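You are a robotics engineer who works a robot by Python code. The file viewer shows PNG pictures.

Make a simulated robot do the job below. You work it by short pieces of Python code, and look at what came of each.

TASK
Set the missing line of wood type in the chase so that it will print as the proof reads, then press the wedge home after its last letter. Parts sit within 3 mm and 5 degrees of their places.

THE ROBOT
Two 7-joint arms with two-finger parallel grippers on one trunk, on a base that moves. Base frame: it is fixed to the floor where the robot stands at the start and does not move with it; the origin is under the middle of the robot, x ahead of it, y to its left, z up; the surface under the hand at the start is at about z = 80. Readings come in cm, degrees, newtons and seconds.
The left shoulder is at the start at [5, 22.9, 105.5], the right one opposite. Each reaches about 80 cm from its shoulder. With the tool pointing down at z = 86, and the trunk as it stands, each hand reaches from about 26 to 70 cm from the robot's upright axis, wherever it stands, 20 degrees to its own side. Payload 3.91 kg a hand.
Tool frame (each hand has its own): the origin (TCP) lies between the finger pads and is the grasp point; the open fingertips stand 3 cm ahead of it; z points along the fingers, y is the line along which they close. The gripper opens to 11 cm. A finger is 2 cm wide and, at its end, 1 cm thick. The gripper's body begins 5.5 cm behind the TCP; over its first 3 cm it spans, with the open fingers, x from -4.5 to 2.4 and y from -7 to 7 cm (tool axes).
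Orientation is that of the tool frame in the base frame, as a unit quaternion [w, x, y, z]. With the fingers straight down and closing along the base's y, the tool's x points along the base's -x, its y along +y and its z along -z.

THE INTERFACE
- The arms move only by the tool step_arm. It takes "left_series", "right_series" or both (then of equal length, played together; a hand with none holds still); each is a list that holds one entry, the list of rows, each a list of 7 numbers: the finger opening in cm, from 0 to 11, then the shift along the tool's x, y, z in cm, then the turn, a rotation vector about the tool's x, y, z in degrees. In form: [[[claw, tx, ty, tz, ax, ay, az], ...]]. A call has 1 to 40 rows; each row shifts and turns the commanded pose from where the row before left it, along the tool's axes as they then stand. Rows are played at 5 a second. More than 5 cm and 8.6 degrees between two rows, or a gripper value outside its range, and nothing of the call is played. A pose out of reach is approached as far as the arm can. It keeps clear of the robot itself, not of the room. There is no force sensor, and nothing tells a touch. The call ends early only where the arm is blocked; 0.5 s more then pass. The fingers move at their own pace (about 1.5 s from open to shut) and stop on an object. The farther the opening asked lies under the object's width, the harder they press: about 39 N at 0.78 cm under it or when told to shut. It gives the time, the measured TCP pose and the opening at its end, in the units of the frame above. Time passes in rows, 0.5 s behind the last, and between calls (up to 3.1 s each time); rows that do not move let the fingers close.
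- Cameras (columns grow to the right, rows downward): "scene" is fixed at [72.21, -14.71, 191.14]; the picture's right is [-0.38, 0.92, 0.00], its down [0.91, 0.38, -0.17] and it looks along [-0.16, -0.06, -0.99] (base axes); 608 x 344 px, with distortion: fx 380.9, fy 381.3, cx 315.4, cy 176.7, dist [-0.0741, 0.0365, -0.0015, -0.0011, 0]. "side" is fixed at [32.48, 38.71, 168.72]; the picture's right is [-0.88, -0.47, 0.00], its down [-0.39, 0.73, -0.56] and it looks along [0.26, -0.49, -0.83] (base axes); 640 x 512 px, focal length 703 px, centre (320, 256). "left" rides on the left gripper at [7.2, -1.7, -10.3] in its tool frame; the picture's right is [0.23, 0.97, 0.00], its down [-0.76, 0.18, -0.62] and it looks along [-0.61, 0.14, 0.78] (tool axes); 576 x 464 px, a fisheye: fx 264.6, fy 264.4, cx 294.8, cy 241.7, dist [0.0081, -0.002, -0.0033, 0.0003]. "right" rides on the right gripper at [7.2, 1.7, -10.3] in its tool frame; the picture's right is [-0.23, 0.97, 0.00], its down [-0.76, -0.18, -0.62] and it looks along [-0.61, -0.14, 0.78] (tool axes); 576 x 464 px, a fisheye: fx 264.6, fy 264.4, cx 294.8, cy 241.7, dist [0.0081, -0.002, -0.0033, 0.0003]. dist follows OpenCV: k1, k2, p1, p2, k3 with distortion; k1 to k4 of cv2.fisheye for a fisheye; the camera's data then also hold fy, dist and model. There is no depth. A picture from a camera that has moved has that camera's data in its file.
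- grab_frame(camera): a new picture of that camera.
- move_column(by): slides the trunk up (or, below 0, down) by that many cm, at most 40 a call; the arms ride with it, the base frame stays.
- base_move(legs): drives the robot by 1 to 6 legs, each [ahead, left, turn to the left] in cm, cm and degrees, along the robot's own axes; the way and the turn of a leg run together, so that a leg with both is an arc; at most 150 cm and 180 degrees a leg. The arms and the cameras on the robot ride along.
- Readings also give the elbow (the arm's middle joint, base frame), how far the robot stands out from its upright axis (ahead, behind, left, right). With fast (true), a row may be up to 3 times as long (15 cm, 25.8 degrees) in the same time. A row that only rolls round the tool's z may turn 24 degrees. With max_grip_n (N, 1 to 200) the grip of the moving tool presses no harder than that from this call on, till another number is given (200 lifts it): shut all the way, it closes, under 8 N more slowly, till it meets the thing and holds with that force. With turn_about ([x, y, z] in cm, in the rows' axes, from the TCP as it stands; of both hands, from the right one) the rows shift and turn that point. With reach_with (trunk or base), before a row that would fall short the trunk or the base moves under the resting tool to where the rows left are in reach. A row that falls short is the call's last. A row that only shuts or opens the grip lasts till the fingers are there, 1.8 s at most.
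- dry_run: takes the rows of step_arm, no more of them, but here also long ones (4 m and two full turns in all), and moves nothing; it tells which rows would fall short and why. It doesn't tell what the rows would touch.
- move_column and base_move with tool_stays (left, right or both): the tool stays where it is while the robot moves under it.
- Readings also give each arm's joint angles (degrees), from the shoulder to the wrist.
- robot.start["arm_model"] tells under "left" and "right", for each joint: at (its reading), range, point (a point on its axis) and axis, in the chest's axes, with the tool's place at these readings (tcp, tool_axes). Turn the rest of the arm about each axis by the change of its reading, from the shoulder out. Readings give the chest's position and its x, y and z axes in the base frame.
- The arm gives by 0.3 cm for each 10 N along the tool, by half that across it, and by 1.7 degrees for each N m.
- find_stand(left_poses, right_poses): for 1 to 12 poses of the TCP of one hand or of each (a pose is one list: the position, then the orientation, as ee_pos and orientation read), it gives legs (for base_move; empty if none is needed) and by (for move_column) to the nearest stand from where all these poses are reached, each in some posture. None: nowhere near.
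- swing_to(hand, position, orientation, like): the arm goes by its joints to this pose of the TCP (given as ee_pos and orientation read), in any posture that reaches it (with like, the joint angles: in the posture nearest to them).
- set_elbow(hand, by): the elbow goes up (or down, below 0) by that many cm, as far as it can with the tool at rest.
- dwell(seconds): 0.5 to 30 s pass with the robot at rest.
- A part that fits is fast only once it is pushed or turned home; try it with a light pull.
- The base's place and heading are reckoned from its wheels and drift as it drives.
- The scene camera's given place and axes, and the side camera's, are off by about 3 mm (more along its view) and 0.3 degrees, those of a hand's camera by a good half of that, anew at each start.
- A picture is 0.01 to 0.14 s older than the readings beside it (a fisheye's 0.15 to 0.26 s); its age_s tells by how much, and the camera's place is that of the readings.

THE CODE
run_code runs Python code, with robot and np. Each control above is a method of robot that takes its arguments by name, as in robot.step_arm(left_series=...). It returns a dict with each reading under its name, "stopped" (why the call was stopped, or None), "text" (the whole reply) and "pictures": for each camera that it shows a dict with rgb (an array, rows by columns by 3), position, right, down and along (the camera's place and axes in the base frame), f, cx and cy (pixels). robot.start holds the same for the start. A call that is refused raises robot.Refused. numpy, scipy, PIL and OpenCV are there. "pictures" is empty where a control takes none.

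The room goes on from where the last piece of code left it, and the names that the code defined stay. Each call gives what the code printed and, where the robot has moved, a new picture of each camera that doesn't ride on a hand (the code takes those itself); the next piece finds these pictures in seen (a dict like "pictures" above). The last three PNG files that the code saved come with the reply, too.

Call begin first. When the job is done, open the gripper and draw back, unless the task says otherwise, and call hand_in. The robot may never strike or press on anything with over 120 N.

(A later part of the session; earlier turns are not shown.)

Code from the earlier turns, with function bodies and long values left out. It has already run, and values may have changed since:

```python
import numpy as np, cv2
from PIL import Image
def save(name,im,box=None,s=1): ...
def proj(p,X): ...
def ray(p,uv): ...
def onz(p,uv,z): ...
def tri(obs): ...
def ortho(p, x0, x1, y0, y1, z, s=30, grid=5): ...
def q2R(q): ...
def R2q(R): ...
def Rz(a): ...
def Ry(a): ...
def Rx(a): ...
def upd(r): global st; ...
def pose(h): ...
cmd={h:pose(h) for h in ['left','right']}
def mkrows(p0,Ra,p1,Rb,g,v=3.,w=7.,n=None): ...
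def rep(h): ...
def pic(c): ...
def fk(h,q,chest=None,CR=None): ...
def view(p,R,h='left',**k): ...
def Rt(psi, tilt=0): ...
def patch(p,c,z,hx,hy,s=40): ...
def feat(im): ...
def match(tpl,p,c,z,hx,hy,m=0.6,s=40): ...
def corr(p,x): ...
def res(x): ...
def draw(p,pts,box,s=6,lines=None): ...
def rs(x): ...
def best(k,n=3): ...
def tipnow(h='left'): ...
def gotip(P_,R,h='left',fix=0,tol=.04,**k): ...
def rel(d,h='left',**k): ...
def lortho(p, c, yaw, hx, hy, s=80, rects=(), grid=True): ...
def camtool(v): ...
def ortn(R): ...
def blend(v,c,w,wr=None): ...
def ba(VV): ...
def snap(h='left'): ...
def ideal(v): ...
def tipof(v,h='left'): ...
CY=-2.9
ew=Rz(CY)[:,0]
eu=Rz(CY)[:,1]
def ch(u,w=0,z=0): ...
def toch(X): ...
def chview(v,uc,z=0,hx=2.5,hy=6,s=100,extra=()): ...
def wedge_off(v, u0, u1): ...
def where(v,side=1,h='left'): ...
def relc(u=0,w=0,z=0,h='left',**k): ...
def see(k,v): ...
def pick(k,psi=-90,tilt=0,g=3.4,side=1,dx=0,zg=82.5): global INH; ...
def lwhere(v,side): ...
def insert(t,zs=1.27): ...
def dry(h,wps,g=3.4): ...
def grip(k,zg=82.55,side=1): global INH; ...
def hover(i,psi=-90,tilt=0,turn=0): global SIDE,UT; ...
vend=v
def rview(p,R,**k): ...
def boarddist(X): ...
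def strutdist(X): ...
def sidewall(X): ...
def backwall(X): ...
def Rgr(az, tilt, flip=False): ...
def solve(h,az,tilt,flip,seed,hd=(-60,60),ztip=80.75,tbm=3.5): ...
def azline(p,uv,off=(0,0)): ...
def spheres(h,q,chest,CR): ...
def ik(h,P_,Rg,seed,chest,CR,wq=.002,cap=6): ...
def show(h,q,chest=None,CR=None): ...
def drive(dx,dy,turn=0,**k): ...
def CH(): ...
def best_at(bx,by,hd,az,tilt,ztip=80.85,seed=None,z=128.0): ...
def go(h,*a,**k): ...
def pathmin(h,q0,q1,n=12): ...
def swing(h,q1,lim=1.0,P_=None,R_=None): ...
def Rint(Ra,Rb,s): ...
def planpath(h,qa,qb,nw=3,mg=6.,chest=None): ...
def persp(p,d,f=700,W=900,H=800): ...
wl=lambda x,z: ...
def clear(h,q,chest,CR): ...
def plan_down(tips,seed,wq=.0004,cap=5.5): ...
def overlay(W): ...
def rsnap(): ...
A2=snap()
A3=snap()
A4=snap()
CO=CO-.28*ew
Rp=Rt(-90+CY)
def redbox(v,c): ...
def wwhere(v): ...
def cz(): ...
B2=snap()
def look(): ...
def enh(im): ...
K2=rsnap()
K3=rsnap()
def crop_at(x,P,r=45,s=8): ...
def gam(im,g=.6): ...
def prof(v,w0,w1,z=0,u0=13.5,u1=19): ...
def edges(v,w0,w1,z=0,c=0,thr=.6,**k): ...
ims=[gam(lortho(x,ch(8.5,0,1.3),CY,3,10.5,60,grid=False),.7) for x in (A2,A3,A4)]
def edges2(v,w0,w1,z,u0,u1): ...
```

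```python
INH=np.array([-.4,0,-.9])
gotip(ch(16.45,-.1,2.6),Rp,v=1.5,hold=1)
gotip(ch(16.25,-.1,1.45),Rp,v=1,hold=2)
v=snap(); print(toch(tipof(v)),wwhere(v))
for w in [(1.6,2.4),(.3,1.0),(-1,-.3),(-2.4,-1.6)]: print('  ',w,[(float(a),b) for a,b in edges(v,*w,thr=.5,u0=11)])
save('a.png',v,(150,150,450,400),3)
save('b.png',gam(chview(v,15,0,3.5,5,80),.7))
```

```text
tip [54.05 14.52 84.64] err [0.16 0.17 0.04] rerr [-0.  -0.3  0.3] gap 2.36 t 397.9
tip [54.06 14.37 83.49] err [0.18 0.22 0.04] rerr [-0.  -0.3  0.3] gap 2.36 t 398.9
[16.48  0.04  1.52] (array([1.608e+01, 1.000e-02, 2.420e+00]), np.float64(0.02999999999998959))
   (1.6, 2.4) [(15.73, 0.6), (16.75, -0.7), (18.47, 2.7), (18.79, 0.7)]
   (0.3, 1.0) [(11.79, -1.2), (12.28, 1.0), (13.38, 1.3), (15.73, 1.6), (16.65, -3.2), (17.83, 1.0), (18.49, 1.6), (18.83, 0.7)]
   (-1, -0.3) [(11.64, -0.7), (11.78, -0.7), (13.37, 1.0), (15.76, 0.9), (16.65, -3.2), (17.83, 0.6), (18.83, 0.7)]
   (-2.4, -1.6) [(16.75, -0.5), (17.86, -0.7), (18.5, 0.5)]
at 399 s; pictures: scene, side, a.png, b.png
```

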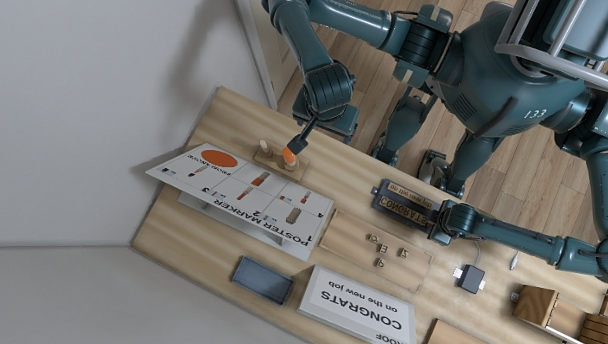

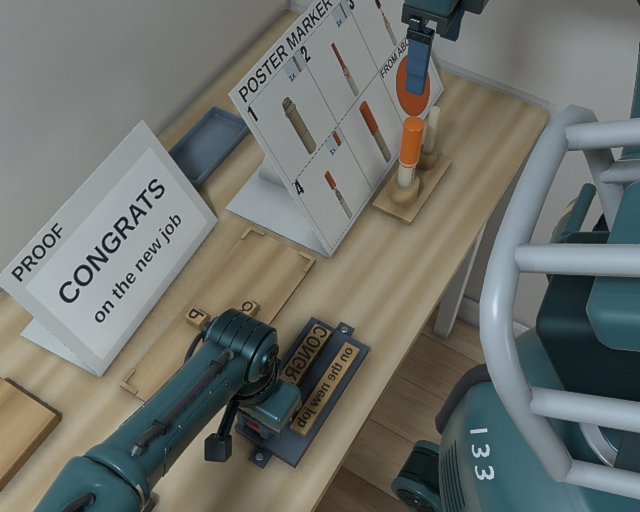

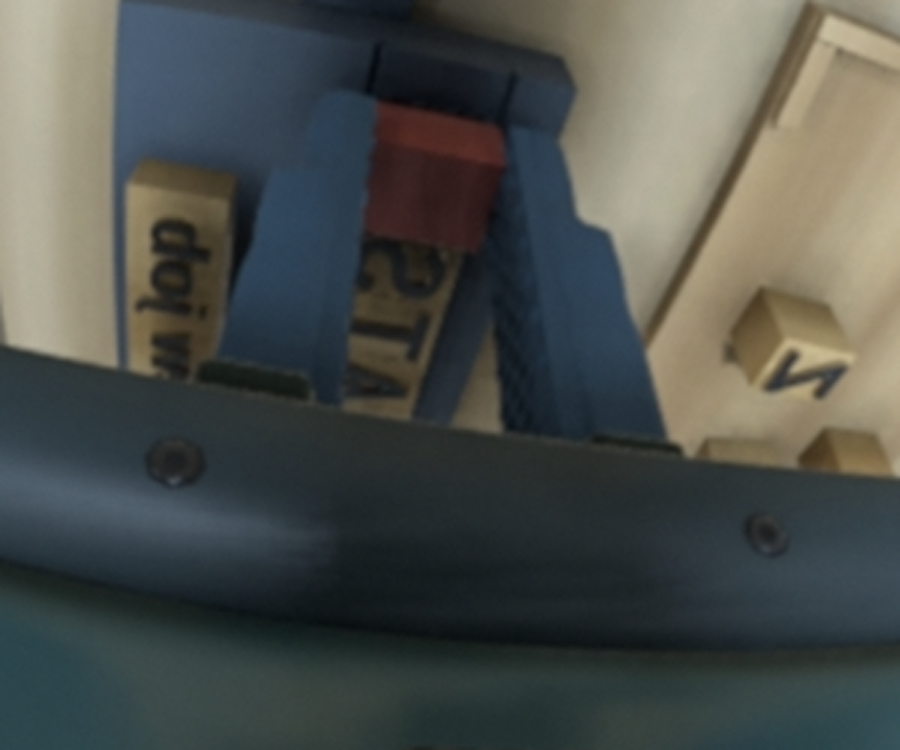

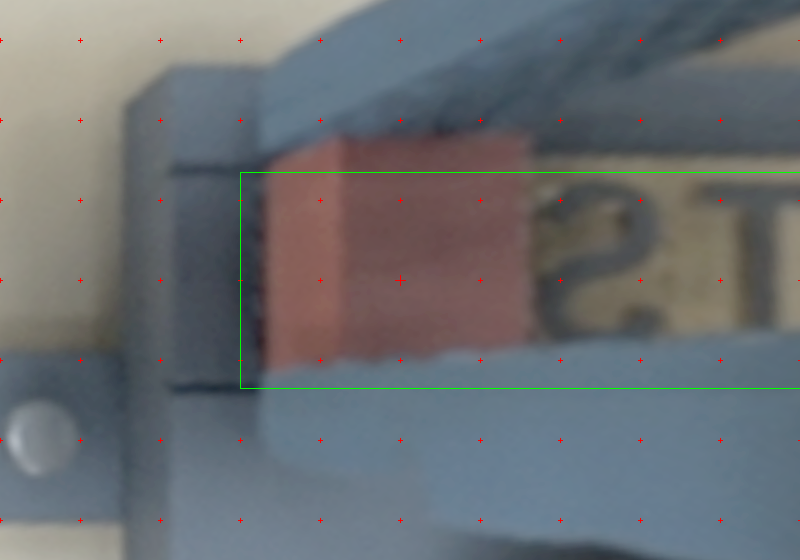

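```python
relc(-.3,0,0,v=.8,hold=1)
print(toch(tipnow('left')))
relc(0,0,-.65,v=.6,hold=2)
v=snap(); print(toch(tipof(v)),cz())
for w in [(.3,1.0),(-1,-.3)]: print('  ',w,[(float(a),b) for a,b in edges(v,*w,thr=.5,u0=11)])
im1=gam(chview(v,15,0,2.5,5,80),.7)
go('left',g=3.3,hold=4)
v2=snap(); print(toch(tipof(v2)),cz())
for w in [(.3,1.0),(-1,-.3)]: print('  ',w,[(float(a),b) for a,b in edges(v2,*w,thr=.5,u0=11)])
save('b.png',np.vstack([im1,gam(chview(v2,15,0,2.5,5,80),.7)]))
```

```text
tip [53.99 14.11 83.51] gap 2.36 t 399.5
[1.622e+01 1.000e-02 1.510e+00]
tip [53.94 13.97 82.79] gap 2.36 t 400.4
[16.09  0.03  0.83] 0.8
   (0.3, 1.0) [(11.72, -1.2), (12.19, 1.2), (13.28, 0.6), (13.42, 0.5), (15.72, 1.2), (16.61, -2.4), (17.73, 1.0), (18.1, -0.5), (18.4, 1.6), (18.69, 0.9)]
   (-1, -0.3) [(11.62, -0.7), (12.16, 0.6), (13.49, 1.2), (16.6, -2.2), (17.75, 0.6), (18.77, 0.6)]
left t 401.8 pos [53.88 13.95 85.35] err [ 0.06  0.12 -0.  ] rerr [-0.  -0.3  0.3] gap 3.34 stop None
[16.09  0.02  0.84] 0.8
   (0.3, 1.0) [(11.73, -1.4), (12.2, 1.1), (13.28, 1.0), (13.56, -2.6), (13.78, 2.1), (16.0, -1.0), (16.33, -0.8), (17.73, 0.7), (18.4, 1.6), (18.67, 0.8)]
   (-1, -0.3) [(11.49, -0.9), (11.81, -0.8), (13.24, 1.0), (13.57, -2.3), (13.79, 1.9), (15.97, -1.1), (16.29, -0.9), (16.7, -0.5), (18.1, -0.5), (18.74, 0.6)]
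at 402 s; pictures: scene, side, b.png
```

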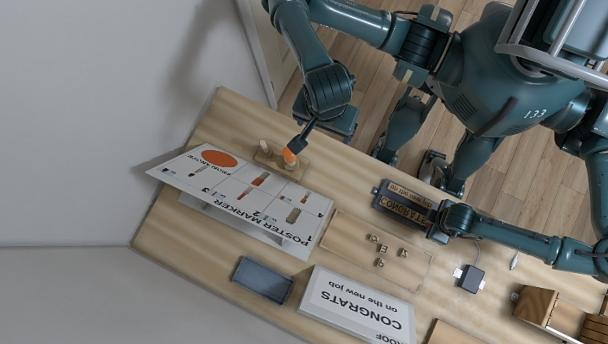

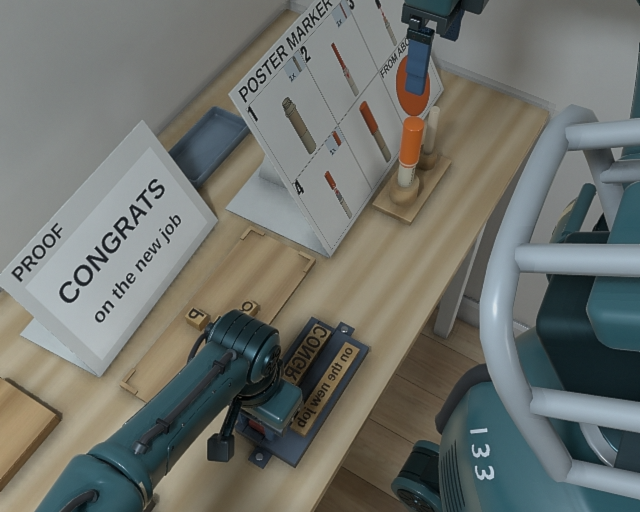

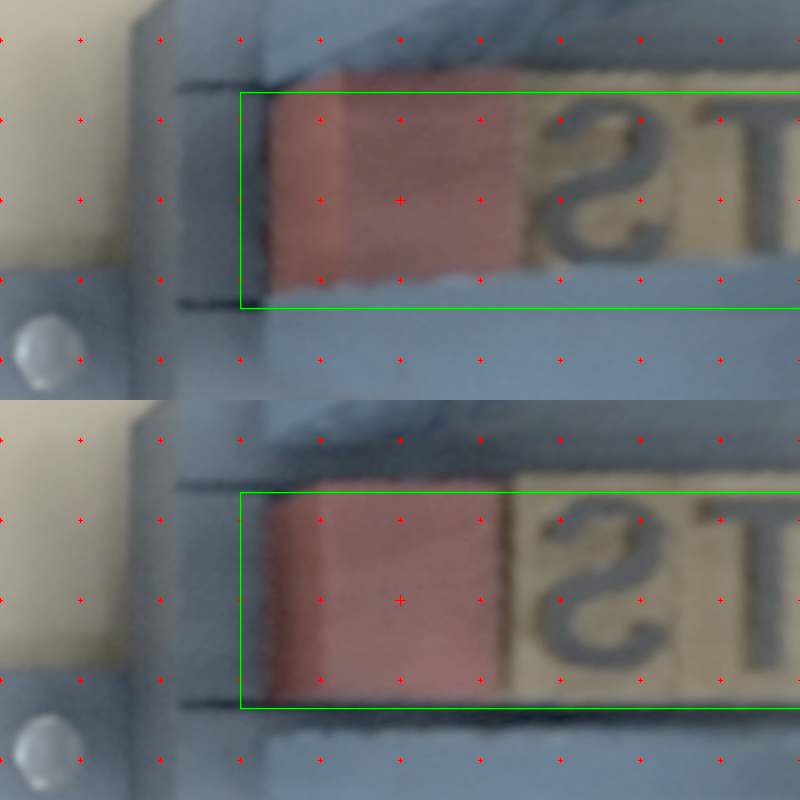

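```python
REF=v2; REFcmd=(cmd['left'][0].copy(),cmd['left'][1].copy())
relc(0,0,2.0,v=1.5)
go('left',g=0,hold=3)
relc(-.25,0,0,v=1,hold=1)
relc(0,0,-1.1,v=1,hold=2)
v=snap(); print(toch(tipof(v)),cz())
im1=gam(chview(v,15,0,2.5,5,80),.7)
for i in range(6):
    r=go('left',cmd['left'][0]+[0,0,-.3],v=.6,hold=1,quiet=True)
    print(round(cz(),2),np.round(toch(tipnow('left')),2),r['stopped'])
    if r['stopped']: break
v=snap()
save('b.png',np.vstack([im1,gam(chview(v,15,0,2.5,5,80),.7)]))
```

```text
tip [53.82 13.97 84.99] gap 3.34 t 402.7
left t 404.6 pos [53.77 13.95 87.54] err [-0.05  0.12  0.19] rerr [-0.  -0.3  0.3] gap 0.0 stop None
tip [53.95 13.77 84.95] gap 0.0 t 405.2
tip [53.88 13.9  83.8 ] gap 0.0 t 406.0
[15.97 -0.07  1.73] 1.7
1.4 [15.92 -0.02  1.4 ] None
1.1 [15.97  0.1   1.17] None
0.8 [15.97  0.09  1.17] None
0.5 [15.97  0.09  1.17] None
0.2 [15.98  0.09  1.16] None
-0.1 [15.97  0.09  1.16] None
at 409 s; pictures: scene, side, b.png
```

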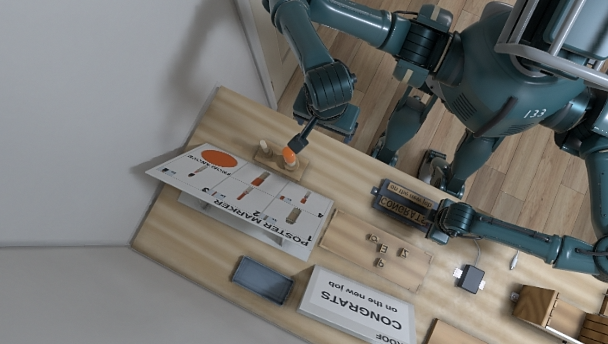

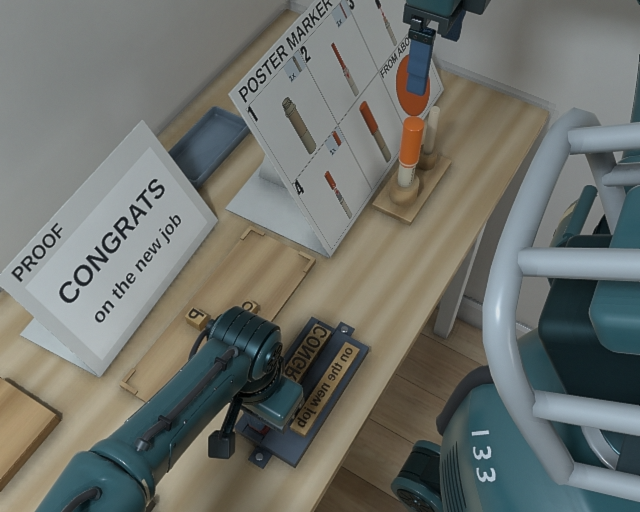

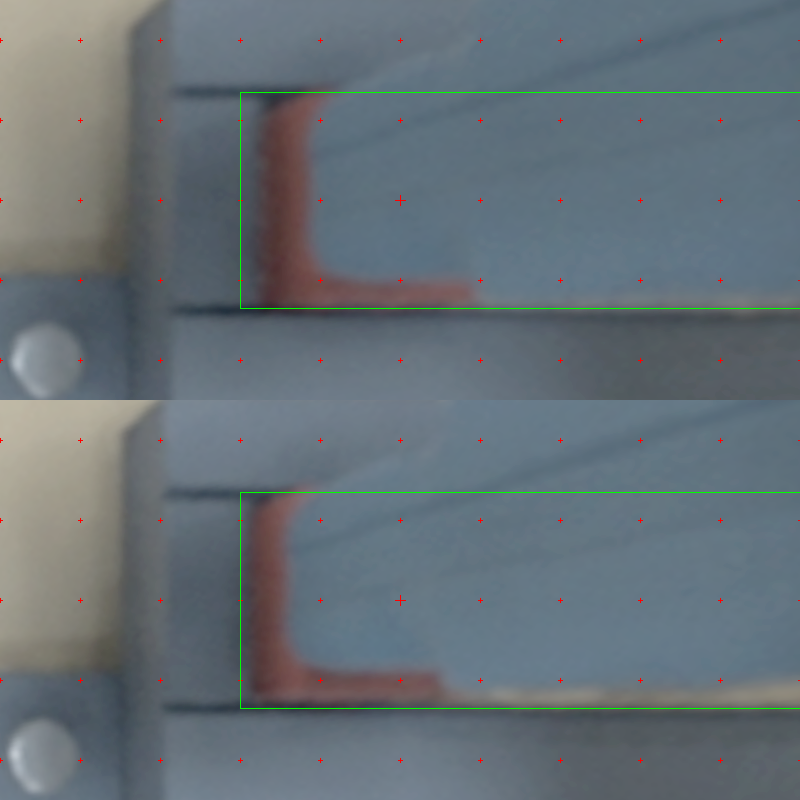

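```python
for i in range(3):
    r=go('left',cmd['left'][0]+[0,0,-.25],v=.6,hold=1,quiet=True)
    print(round(cz(),2),np.round(toch(tipnow('left')),2),r['stopped'])
    if r['stopped']: break
if not r['stopped']:
    r=go('left',hold=8,quiet=True); print(round(cz(),2),np.round(toch(tipnow('left')),2),r['stopped'])
print(r['text'])
gotip(ch(15.7,0,2.8),Rp,v=1.5)
go('left',g=3.3,hold=2)
go('left',REFcmd[0]+[0,0,2],v=1)
go('left',REFcmd[0],v=1,hold=3)
v3=snap(); print(toch(tipof(v3)),cz())
for x in (REF,v3):
  for w in [(.3,1.0),(-1,-.3)]: print('  ',w,[(float(a),b) for a,b in edges(x,*w,thr=.5,u0=11)])
save('b.png',np.vstack([gam(chview(x,15,0,2.5,5,80),.7) for x in (REF,v3)]))
```

```text
-0.35 [15.97  0.1   1.16] None
-0.6 [15.96  0.1   1.16] None
-0.85 [15.96  0.1   1.16] None
-0.85 [15.94  0.1   1.16] None
time: 412.4
left_ee_pos: [53.98, 13.81, 85.71]
left_orientation: [0.005, 0.723, 0.691, 0.005]
left_finger_gap: 0.0
left_joint angles: [101.4, 16.6, -114.3, 109.2, 93.2, -66.8, -2.5]
left_elbow: [51.94, 41.42, 116.57]
right_ee_pos: [49.85, -21.79, 118.61]
right_orientation: [0.002, 1.0, 0.008, 0.002]
right_finger_gap: 9.02
right_joint angles: [149.6, 65.3, -111.0, 105.9, -56.7, 115.6, 42.4]
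right_elbow: [29.44, -38.72, 123.42]
left joints allow a turn about the tool's z of: [170.0, -170.0]
trunk travel left (down, up): [-33.3, 17.0]
robot x, y, heading: [17.15, 11.27, -0.3]
stands out: [43.2, 29.5, 36.2, 57.0]
chest position: [16.78, 11.45, 111.41]
chest axes: [[1.0, -0.006, 0.0027], [0.006, 1.0, -0.0004], [-0.0027, 0.0005, 1.0]]
tip [54.14 13.78 85.05] err [0.19 0.19 0.25] rerr [ 0.1 -0.2  0.5] gap 0.0 t 414.0
left t 415.2 pos [54.   13.64 87.35] err [ 0.09  0.07 -0.  ] rerr [ 0.1 -0.2  0.3] gap 3.29 stop None
left t 415.7 pos [53.9  13.98 87.33] err [ 0.08  0.15 -0.02] rerr [ 0.1 -0.2  0.5] gap 3.29 stop None
left t 417.4 pos [54.01 14.08 85.3 ] err [ 0.19  0.25 -0.05] rerr [ 0.1 -0.2  0.5] gap 3.29 stop None
[16.17  0.05  0.79] 0.8
   (0.3, 1.0) [(11.73, -1.4), (12.2, 1.1), (13.28, 1.0), (13.56, -2.6), (13.78, 2.1), (16.0, -1.0), (16.33, -0.8), (17.73, 0.7), (18.4, 1.6), (18.67, 0.8)]
   (-1, -0.3) [(11.49, -0.9), (11.81, -0.8), (13.24, 1.0), (13.57, -2.3), (13.79, 1.9), (15.97, -1.1), (16.29, -0.9), (16.7, -0.5), (18.1, -0.5), (18.74, 0.6)]
   (0.3, 1.0) [(11.67, -1.4), (12.19, 0.8), (13.25, 0.6), (13.52, -2.4), (13.77, 2.2), (16.03, -0.9), (16.29, -0.7), (16.41, -0.7), (16.67, -0.8), (17.75, 0.8), (18.42, 1.7), (18.71, 0.8)]
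   (-1, -0.3) [(11.44, -0.9), (11.73, -0.7), (13.27, 1.1), (13.52, -2.0), (13.8, 2.0), (16.0, -1.1), (16.34, -0.8), (16.63, -0.9), (18.1, -0.5), (18.7, 0.7)]
at 417 s; pictures: scene, side, b.png
```

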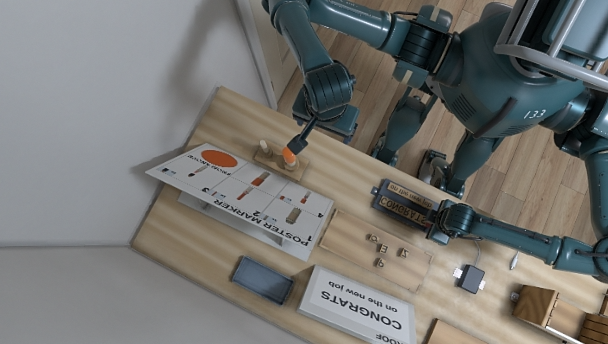

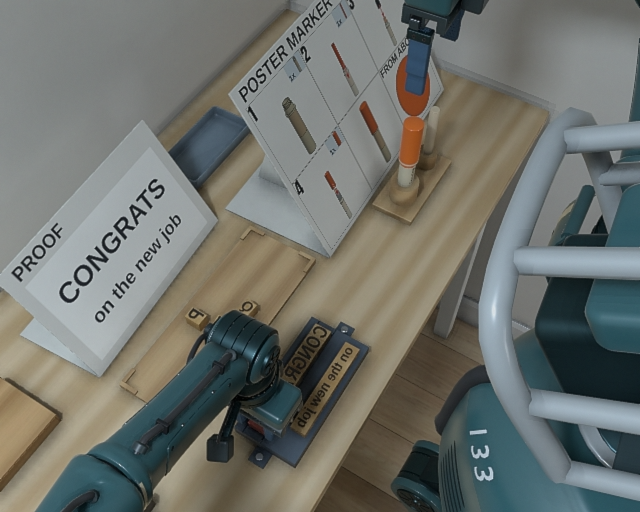

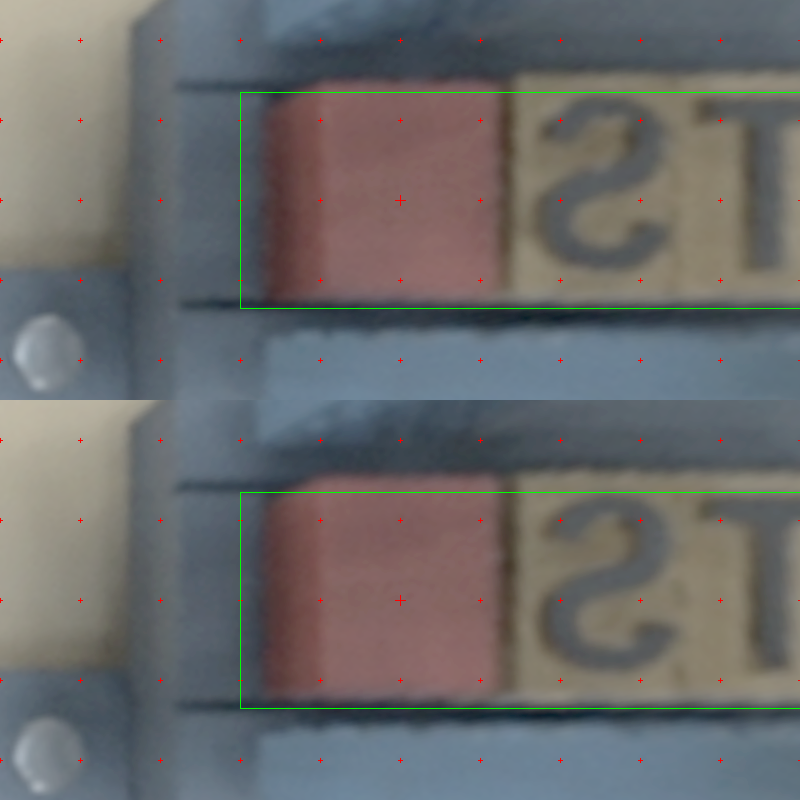

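```python
relc(-.1,-.0,-.35,v=.6,hold=1)
go('left',g=0,hold=10,max_grip_n=3)
p0=snap(); print(toch(tipof(p0)),p0['gap'])
relc(0,0,.25,v=.3,hold=3)
p1=snap(); print(toch(tipof(p1)),p1['gap'])
relc(0,0,.25,v=.3,hold=3)
p2=snap(); print(toch(tipof(p2)),p2['gap'])
for x in (p0,p1,p2):
  for w in [(.3,1.0),(-1,-.3)]: print('  ',w,[(float(a),b) for a,b in edges(x,*w,thr=.5,u0=11)])
save('b.png',np.vstack([gam(chview(x,15,0,2.2,5,80),.7) for x in (p0,p1,p2)]))
```

```text
tip [53.96 13.94 82.62] gap 3.29 t 417.9
left t 420.9 pos [53.85 13.92 85.16] err [0.04 0.19 0.16] rerr [ 0.1 -0.1  0.3] gap 2.42 stop None
[16.04 -0.03  0.56] 2.42
tip [54.02 13.83 82.8 ] gap 2.42 t 421.8
[15.95  0.07  0.85] 2.42
tip [53.97 13.86 83.04] gap 2.42 t 422.7
[1.597e+01 1.000e-02 1.050e+00] 2.42
   (0.3, 1.0) [(11.63, -1.3), (12.16, 0.7), (13.49, -1.8), (13.76, 1.9), (16.35, -0.8), (16.64, -0.7), (17.72, 0.9), (18.39, 1.8), (18.69, 0.7)]
   (-1, -0.3) [(11.65, -0.8), (12.68, -0.5), (13.27, 0.5), (13.51, -1.5), (13.76, 1.7), (16.0, -0.5), (16.33, -0.6), (16.64, -1.0), (17.74, 0.5), (18.08, -0.5), (18.74, 0.6)]
   (0.3, 1.0) [(11.61, -1.3), (12.1, 1.1), (13.16, 0.6), (13.4, -1.4), (13.56, 1.0), (16.23, -0.7), (16.54, -1.2), (17.65, 0.7), (18.35, 1.4), (18.63, 0.9)]
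   (-1, -0.3) [(11.61, -0.8), (12.0, 0.6), (13.18, 1.2), (13.4, -0.8), (13.56, 0.7), (16.26, -0.6), (16.52, -1.3), (17.68, 0.5), (18.7, 0.5)]
   (0.3, 1.0) [(11.74, -1.2), (12.23, 0.9), (13.33, 1.0), (15.58, 0.7), (16.48, -2.0), (16.73, 0.8), (17.75, 0.8), (18.39, 1.5), (18.68, 0.9)]
   (-1, -0.3) [(11.57, -0.7), (11.78, -0.7), (12.21, 0.6), (13.37, 1.5), (16.48, -2.4), (16.66, 1.1), (17.75, 0.6), (18.69, 0.8)]
at 423 s; pictures: scene, side, b.png
```

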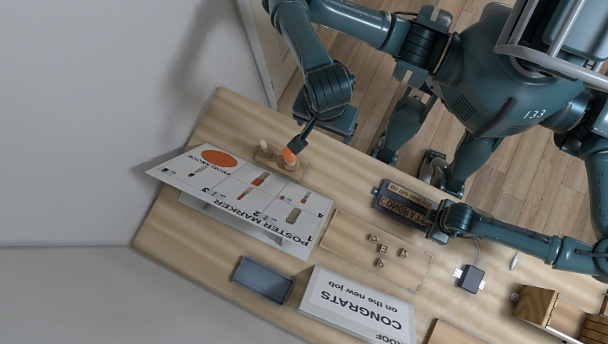

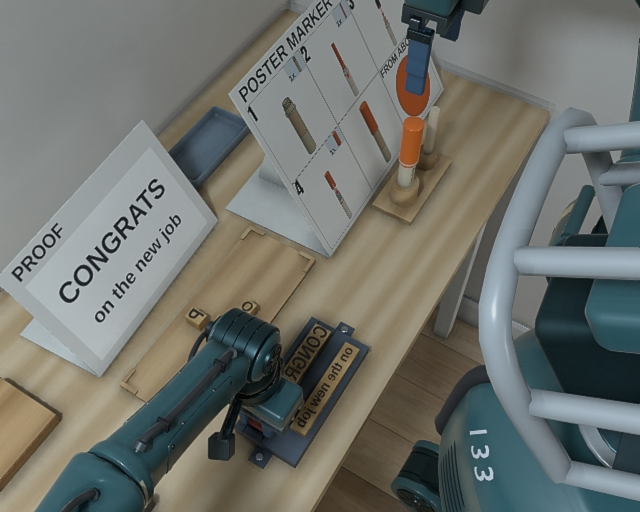

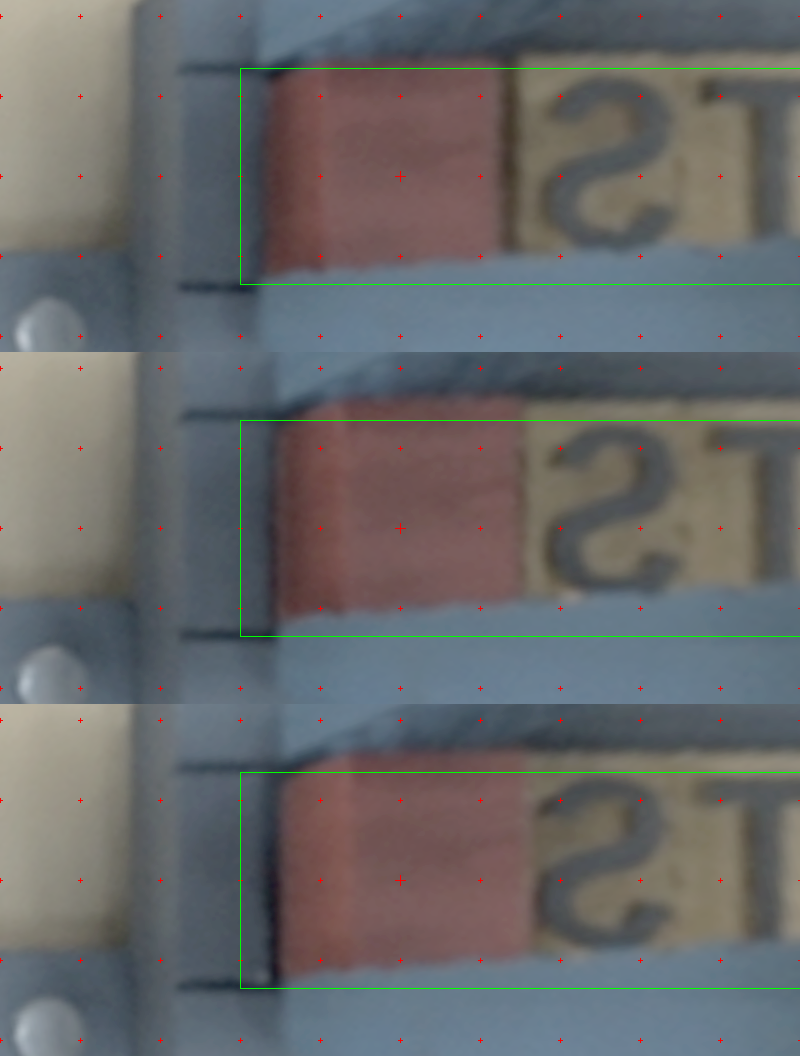

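```python
go('left',g=1.7,hold=4,max_grip_n=15)
relc(-.15,0,0,v=.3,hold=2)
relc(0,0,-.25,v=.3,hold=2)
p0=snap(); print(toch(tipof(p0)),p0['gap'])
go('left',g=3.3,hold=4)
p1=snap(); print(toch(tipof(p1)),p1['gap'])
for x in (p0,p1):
  for w in [(.3,1.0),(-1,-.3)]: print('  ',w,[(float(a),b) for a,b in edges(x,*w,thr=.5,u0=11)])
save('b.png',np.vstack([gam(chview(x,15,0,2.2,5,80),.7) for x in (p0,p1)]))
```

```text
left t 424.1 pos [53.9  13.84 85.59] err [0.09 0.11 0.09] rerr [ 0.1 -0.2  0.5] gap 2.39 stop None
tip [54.02 13.73 83.12] gap 2.39 t 424.8
tip [53.93 13.74 82.75] gap 2.39 t 425.5
[15.87  0.02  0.71] 2.39
left t 426.9 pos [53.87 13.72 85.3 ] err [0.06 0.14 0.05] rerr [ 0.1 -0.2  0.5] gap 3.24 stop None
[1.587e+01 1.000e-02 7.100e-01] 3.24
   (0.3, 1.0) [(11.76, -1.6), (12.24, 1.1), (13.29, 0.8), (16.24, -0.6), (16.54, -1.4), (16.76, 0.8), (17.79, 0.6), (18.13, -0.5), (18.4, 1.5), (18.71, 1.0)]
   (-1, -0.3) [(11.67, -0.8), (13.34, 1.2), (16.24, -0.6), (16.55, -2.1), (16.71, 1.2), (18.08, -0.6), (18.75, 0.8)]
   (0.3, 1.0) [(11.7, -1.7), (12.23, 0.8), (13.25, 1.0), (13.52, -2.0), (13.7, 1.5), (15.87, -1.2), (16.23, -1.0), (16.6, -1.1), (16.74, 0.9), (17.76, 0.5), (18.09, -0.5), (18.39, 1.7), (18.69, 0.9)]
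   (-1, -0.3) [(11.67, -0.8), (11.78, -0.7), (13.24, 1.2), (13.53, -2.0), (13.71, 1.3), (15.83, -1.3), (16.21, -0.9), (16.6, -1.5), (16.74, 0.9), (18.09, -0.6), (18.71, 0.8)]
at 427 s; pictures: scene, side, b.png
```

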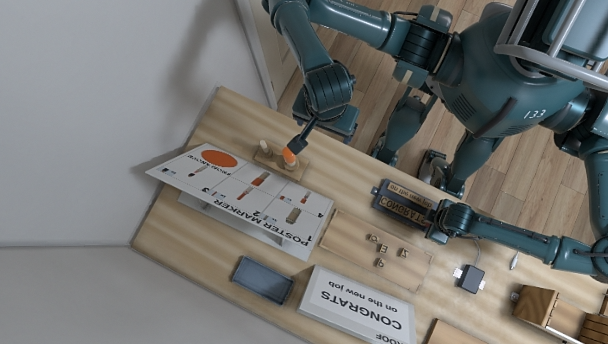

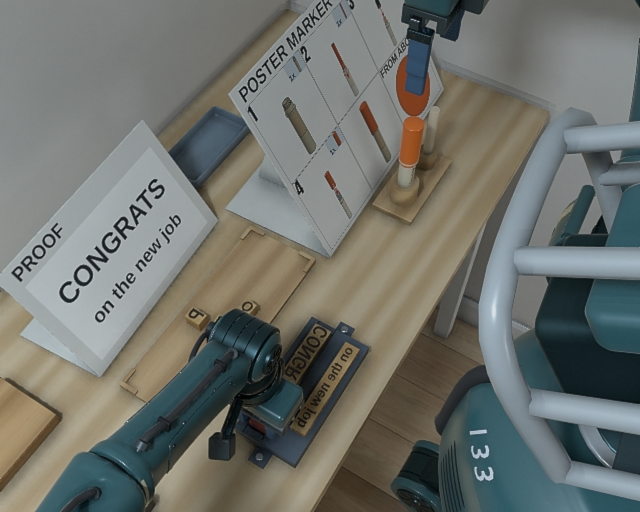

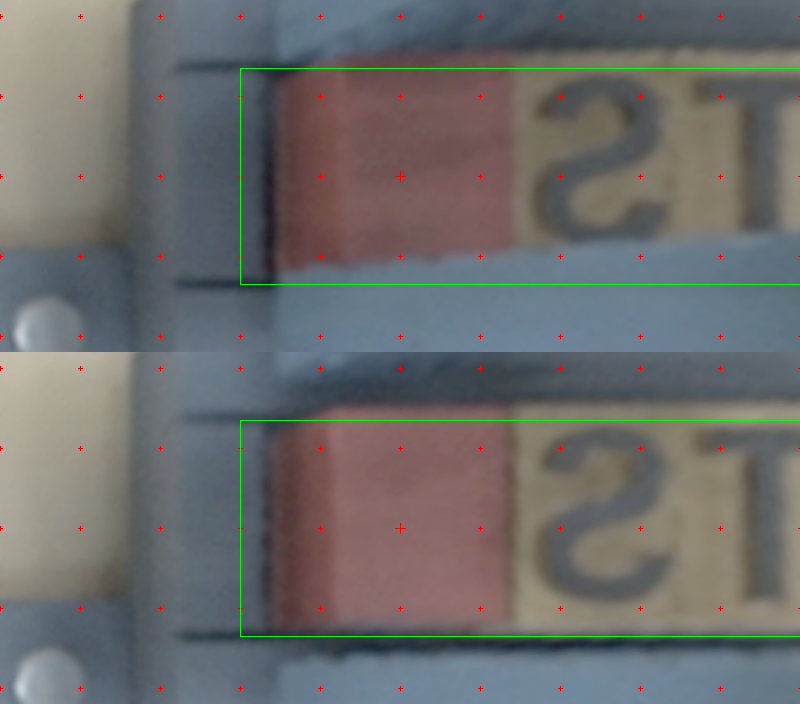

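```python
def press(u=15.6,w=-.05,zc=-.25,hold=6):
    relc(0,0,2.6-cz(),v=1.5)
    go('left',g=0,hold=3,max_grip_n=20,quiet=True)
    gotip(ch(u,w,1.7),Rp,v=1,hold=1)
    z=1.7
    while z>zc+.01:
        z=max(zc,z-.4)
        r=go('left',cmd['left'][0]+[0,0,z-cz()],v=.8,hold=1,quiet=True)
        print(round(cz(),2),np.round(toch(tipnow('left')),2),r['stopped'])
        if r['stopped']: break
    go('left',hold=hold,quiet=True); q=snap(); print(np.round(toch(tipnow('left')),2))
    relc(0,0,2.6-cz(),v=1.5)
    go('left',g=3.3,hold=2,quiet=True)
    return q
def pull(u=15.7,w=-.05,n=3,up=.4):
    gotip(ch(u,w,2.0),Rp,v=1.5)
    gotip(ch(u,w,.45),Rp,v=1,hold=1)
    go('left',g=0,hold=8,max_grip_n=n,quiet=True)
    a=snap(); print(toch(tipof(a)),a['gap'])
    relc(0,0,up,v=.3,hold=3)
    b=snap(); print(toch(tipof(b)),b['gap'])
    for x in (a,b):
        print('  ',[(float(a_),b_) for a_,b_ in edges(x,-1,-.3,thr=.5,u0=11)])
    return a,b
q=press()
a,b=pull()
save('b.png',np.vstack([gam(chview(x,15,0,2.2,5,80),.7) for x in (q,a,b)]))
```

```text
tip [54.06 13.78 84.58] gap 3.24 t 427.8
tip [54.15 13.76 83.7 ] err [ 0.25  0.27 -0.  ] rerr [ 0.1 -0.2  0.5] gap 0.01 t 430.6
1.3 [15.82  0.04  1.32] None
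0.9 [16.04  0.16  1.32] None
0.5 [16.04  0.16  1.32] None
0.1 [16.04  0.17  1.32] None
-0.25 [16.04  0.17  1.32] None
[16.05  0.18  1.32]
tip [53.89 13.73 84.54] gap 0.01 t 435.5
tip [54.1  13.85 83.93] err [ 0.2   0.25 -0.07] rerr [-0.1 -0.2  0.3] gap 3.32 t 437.4
tip [54.08 13.73 82.43] err [ 0.18  0.13 -0.02] rerr [-0.1 -0.2  0.5] gap 3.32 t 438.2
[15.83  0.05  0.42] 2.42
tip [53.95 13.81 83.01] gap 2.42 t 441.9
[15.84  0.    0.96] 2.42
   [(11.77, -0.9), (12.24, 0.7), (13.33, 0.8), (13.62, -1.7), (13.92, 1.6), (16.44, -0.9), (16.7, -0.6), (18.17, -0.5), (18.84, 0.5)]
   [(11.6, -1.0), (12.16, 0.7), (13.58, 1.3), (15.77, 0.7), (16.16, -0.6), (16.37, -0.8), (16.6, -2.0), (17.75, 0.6), (18.11, -0.6), (18.7, 0.8)]
at 442 s; pictures: scene, side, b.png
```

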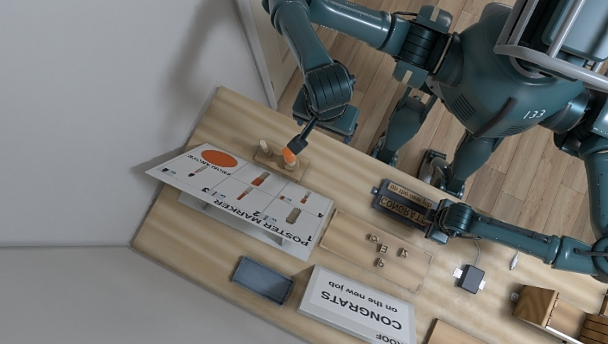

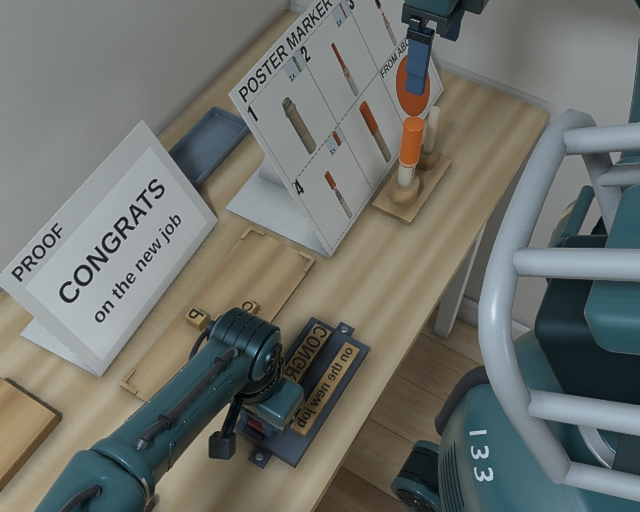

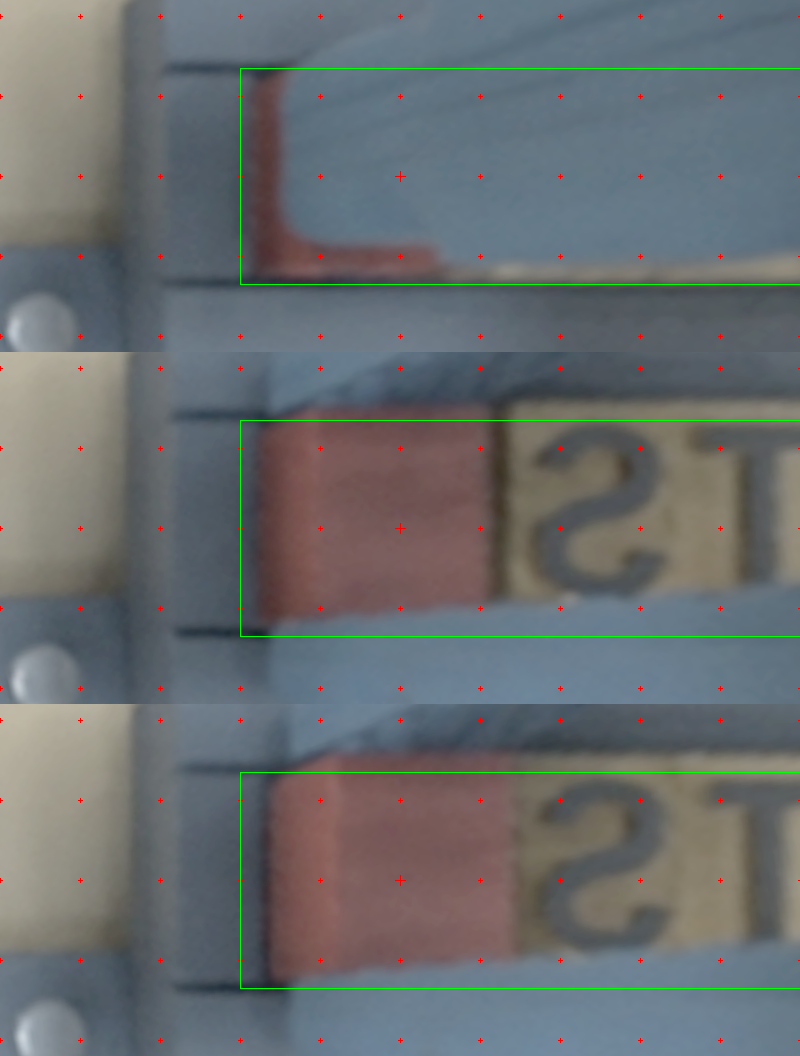

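```python
def meas(x):
    # chase's outer top edge (z=0), S's stroke and wedge's far top edge
    from scipy.ndimage import gaussian_filter1d as G
    us,p=prof(x,1.6,2.3,0,17.2,18.3); us2,p2=prof(x,-2.3,-1.6,0,17.2,18.3); us3,p3=prof(x,-1,1,0,17.2,18.3)
    return
def align(xa,xb,box,z):
    # shift (u,w) of picture b against a inside box (u0,u1,w0,w1) on plane z
    def im(x):
        us=np.arange(box[0],box[1],.02); ws=np.arange(box[2],box[3],.02)
        X=CO+us[None,:,None]*eu+ws[:,None,None]*ew+np.array([0,0,z])
        uv=proj(x,X).astype(np.float32); g=cv2.remap(x['rgb'].astype(np.float32).mean(2),uv[...,0],uv[...,1],cv2.INTER_CUBIC)
        return (cv2.GaussianBlur(g,(0,0),2)-cv2.GaussianBlur(g,(0,0),14)).astype(np.float32)
    A,B=im(xa),im(xb); m=25
    r=cv2.matchTemplate(B,A[m:-m,m:-m],cv2.TM_CCOEFF_NORMED); r=cv2.resize(r,None,fx=1,fy=1)
    j,i=np.unravel_index(r.argmax(),r.shape)
    return np.array([(i-m)*.02,(j-m)*.02]),round(float(r.max()),2)
def sshift(xa,xb):
    c,qc=align(xa,xb,(16.7,19.2,-2.2,3.3),0)
    s,qs=align(xa,xb,(12.4,15.0,-1.0,1.7),1.4)
    t,qt=align(xa,xb,(10.6,13.2,-1.0,1.7),1.4)
    return 'chase',c,qc,'S',np.round(s-c,2),qs,'T',np.round(t-c,2),qt
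relc(0,0,-.3,v=.3,hold=2)
P=[snap()]; print(sshift(REF,P[0]))
for i in range(4):
    relc(-.13,0,0,v=.3,hold=2); P.append(snap()); print(np.round(toch(tipof(P[-1])),2),sshift(REF,P[-1]))
save('b.png',np.vstack([gam(chview(x,15,0,1.8,5,70),.7) for x in P]))
```

```text
tip [53.82 13.73 82.75] gap 2.42 t 442.6
('chase', array([ 0.02, -0.08]), 0.97, 'S', array([-0.04,  0.02]), 0.96, 'T', array([-0.04,  0.02]), 0.99)
tip [54.   13.61 82.63] gap 2.42 t 443.3
[1.571e+01 1.000e-02 5.800e-01] ('chase', array([-0.04, -0.08]), 0.96, 'S', array([-0.04,  0.  ]), 0.94, 'T', array([-0.04,  0.  ]), 0.98)
tip [54.04 13.51 82.56] gap 2.42 t 444.0
[15.58  0.05  0.54] ('chase', array([-0.04,  0.  ]), 0.97, 'S', array([-0.02,  0.  ]), 0.94, 'T', array([-0.02,  0.02]), 0.98)
tip [54.05 13.45 82.59] gap 2.42 t 444.7
[15.59  0.12  0.57] ('chase', array([0.02, 0.02]), 0.96, 'S', array([-0.1 ,  0.06]), 0.94, 'T', array([-0.08,  0.06]), 0.98)
tip [54.   13.32 82.55] gap 2.42 t 445.4
[1.546e+01 1.000e-02 5.300e-01] ('chase', array([-0.04, -0.04]), 0.96, 'S', array([-0.14,  0.  ]), 0.94, 'T', array([-0.12,  0.  ]), 0.98)
at 445 s; pictures: scene, side, b.png
```

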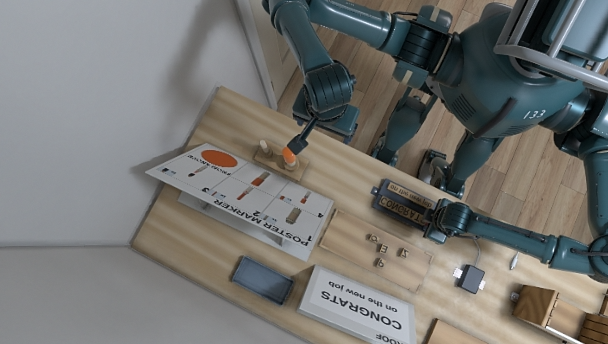

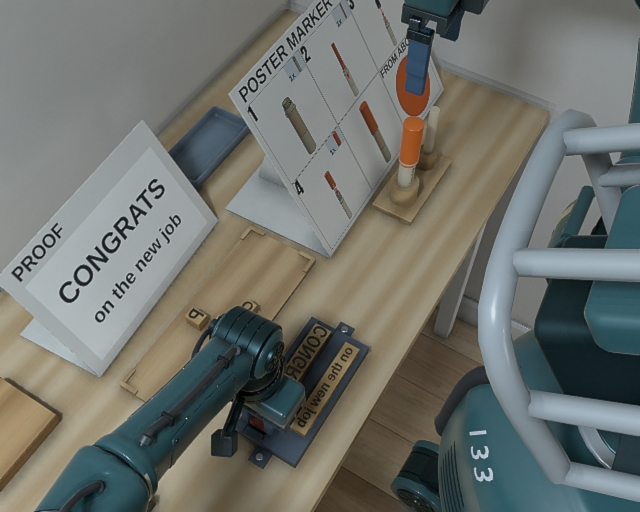

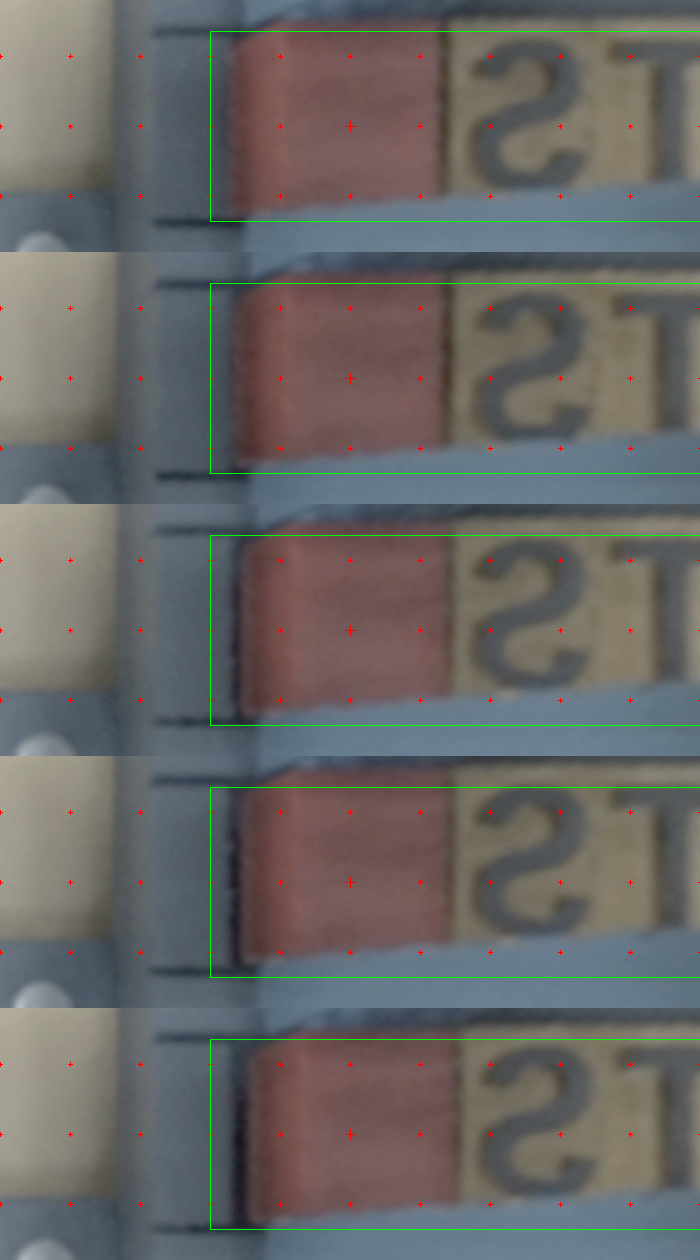

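```python
Q=[]
for i in range(3):
    relc(-.1,0,0,v=.3,hold=2); Q.append(snap()); print(np.round(toch(tipof(Q[-1])),2),sshift(REF,Q[-1]))
save('b.png',np.vstack([gam(chview(x,15,0,1.8,5,70),.7) for x in Q]))
save('a.png',gam(Q[-1]['rgb'],.7),(230,150,370,290),7)
```

```text
tip [53.97 13.25 82.6 ] gap 2.42 t 446.2
[15.34  0.03  0.59] ('chase', array([-0.08, -0.04]), 0.95, 'S', array([-0.26,  0.04]), 0.93, 'T', array([-0.22,  0.04]), 0.98)
tip [53.96 13.21 82.6 ] gap 2.42 t 446.9
[15.3   0.02  0.58] ('chase', array([-0.08, -0.04]), 0.95, 'S', array([-0.28,  0.02]), 0.94, 'T', array([-0.26,  0.04]), 0.99)
tip [54.01 13.24 82.7 ] gap 2.43 t 447.6
[15.27  0.06  0.6 ] ('chase', array([-0.08,  0.  ]), 0.95, 'S', array([-0.3 ,  0.02]), 0.95, 'T', array([-0.26,  0.04]), 0.99)
at 448 s; pictures: scene, side, b.png, a.png
```

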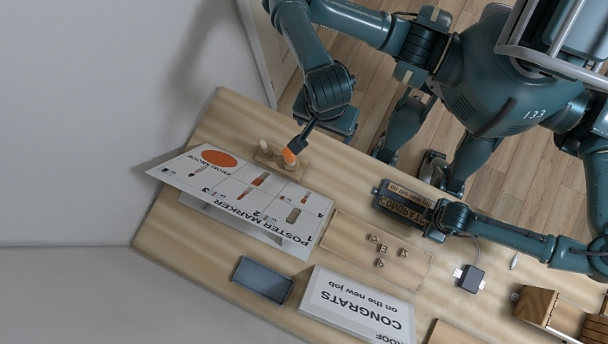

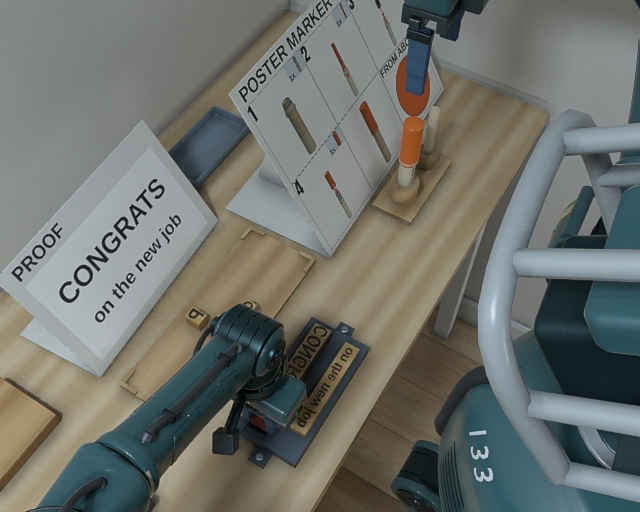

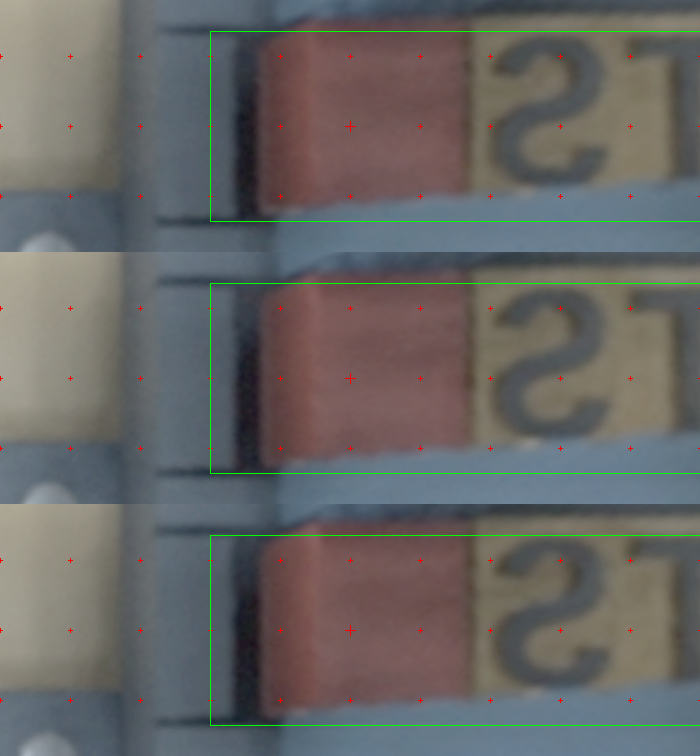

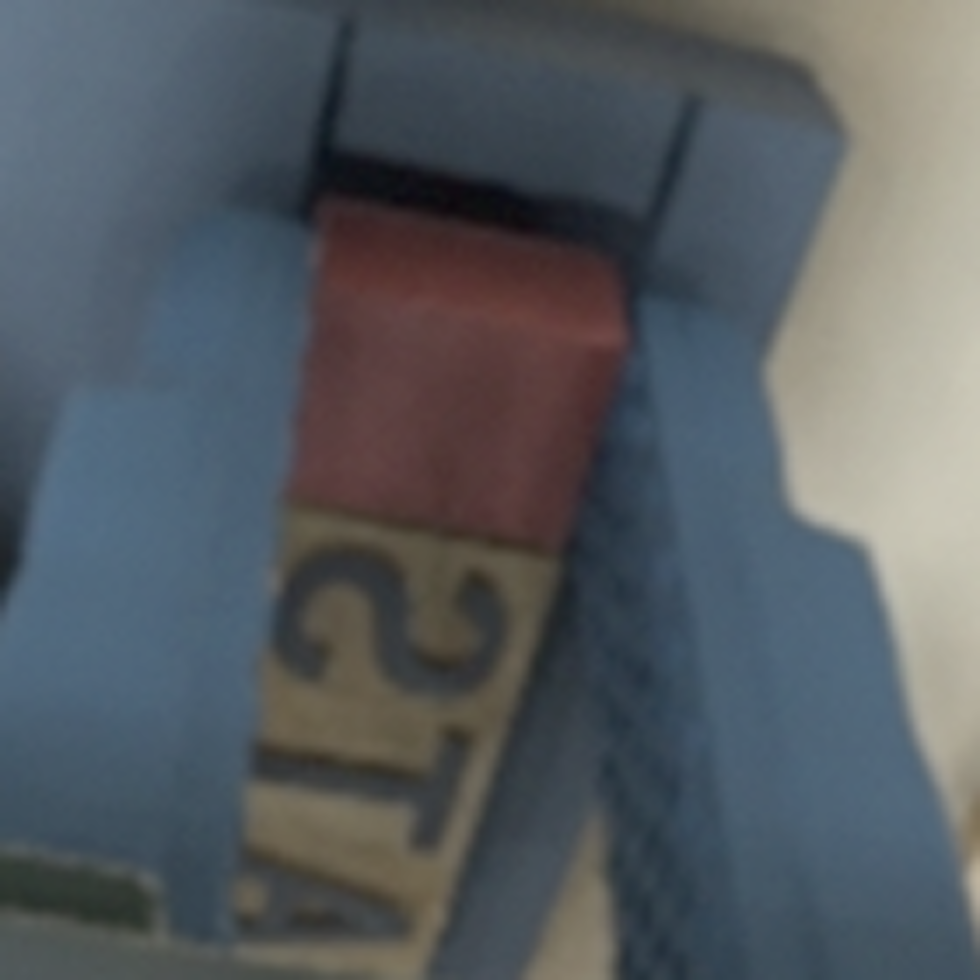

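```python
relc(.12,0,0,v=.3,hold=1)
go('left',g=0,hold=4,max_grip_n=40,quiet=True)
for i in range(4):
    r=go('left',cmd['left'][0]+[0,0,-.35],v=.8,hold=1,quiet=True)
    print(round(cz(),2),np.round(toch(tipnow('left')),2),r['stopped'])
    if r['stopped']: break
go('left',hold=5,quiet=True); q=snap(); zt=toch(tipnow('left'))[2]; print(zt, sshift(REF,q))
relc(0,0,zt-.08-cz(),v=.8,hold=1)
go('left',g=3.3,hold=3,quiet=True)
o=snap(); print(sshift(REF,o))
go('left',g=0,hold=8,max_grip_n=3,quiet=True)
a=snap(); print(toch(tipof(a)),a['gap'])
relc(0,0,.45,v=.3,hold=3)
b=snap(); print(toch(tipof(b)),b['gap'])
save('b.png',np.vstack([gam(chview(x,15,0,1.8,5,70),.7) for x in (q,o,a,b)]))
```

```text
tip [54.   13.24 82.68] gap 2.42 t 448.1
0.2 [15.4  -0.    0.54] None
-0.15 [15.38  0.    0.52] None
-0.5 [1.536e+01 1.000e-02 5.100e-01] None
-0.85 [15.34  0.02  0.51] None
0.53 ('chase', array([ 0.1 , -0.08]), 0.95, 'S', array([-0.26,  0.04]), 0.95, 'T', array([-0.18,  0.04]), 0.98)
tip [53.97 13.16 82.59] gap 2.31 t 453.3
('chase', array([ 0.  , -0.06]), 0.93, 'S', array([0.14, 0.06]), 0.94, 'T', array([0.08, 0.02]), 0.98)
[15.08 -0.04  0.57] 2.48
tip [53.92 13.07 82.91] gap 2.48 t 458.2
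[15.2   0.03  0.95] 2.48
at 458 s; pictures: scene, side, b.png
```

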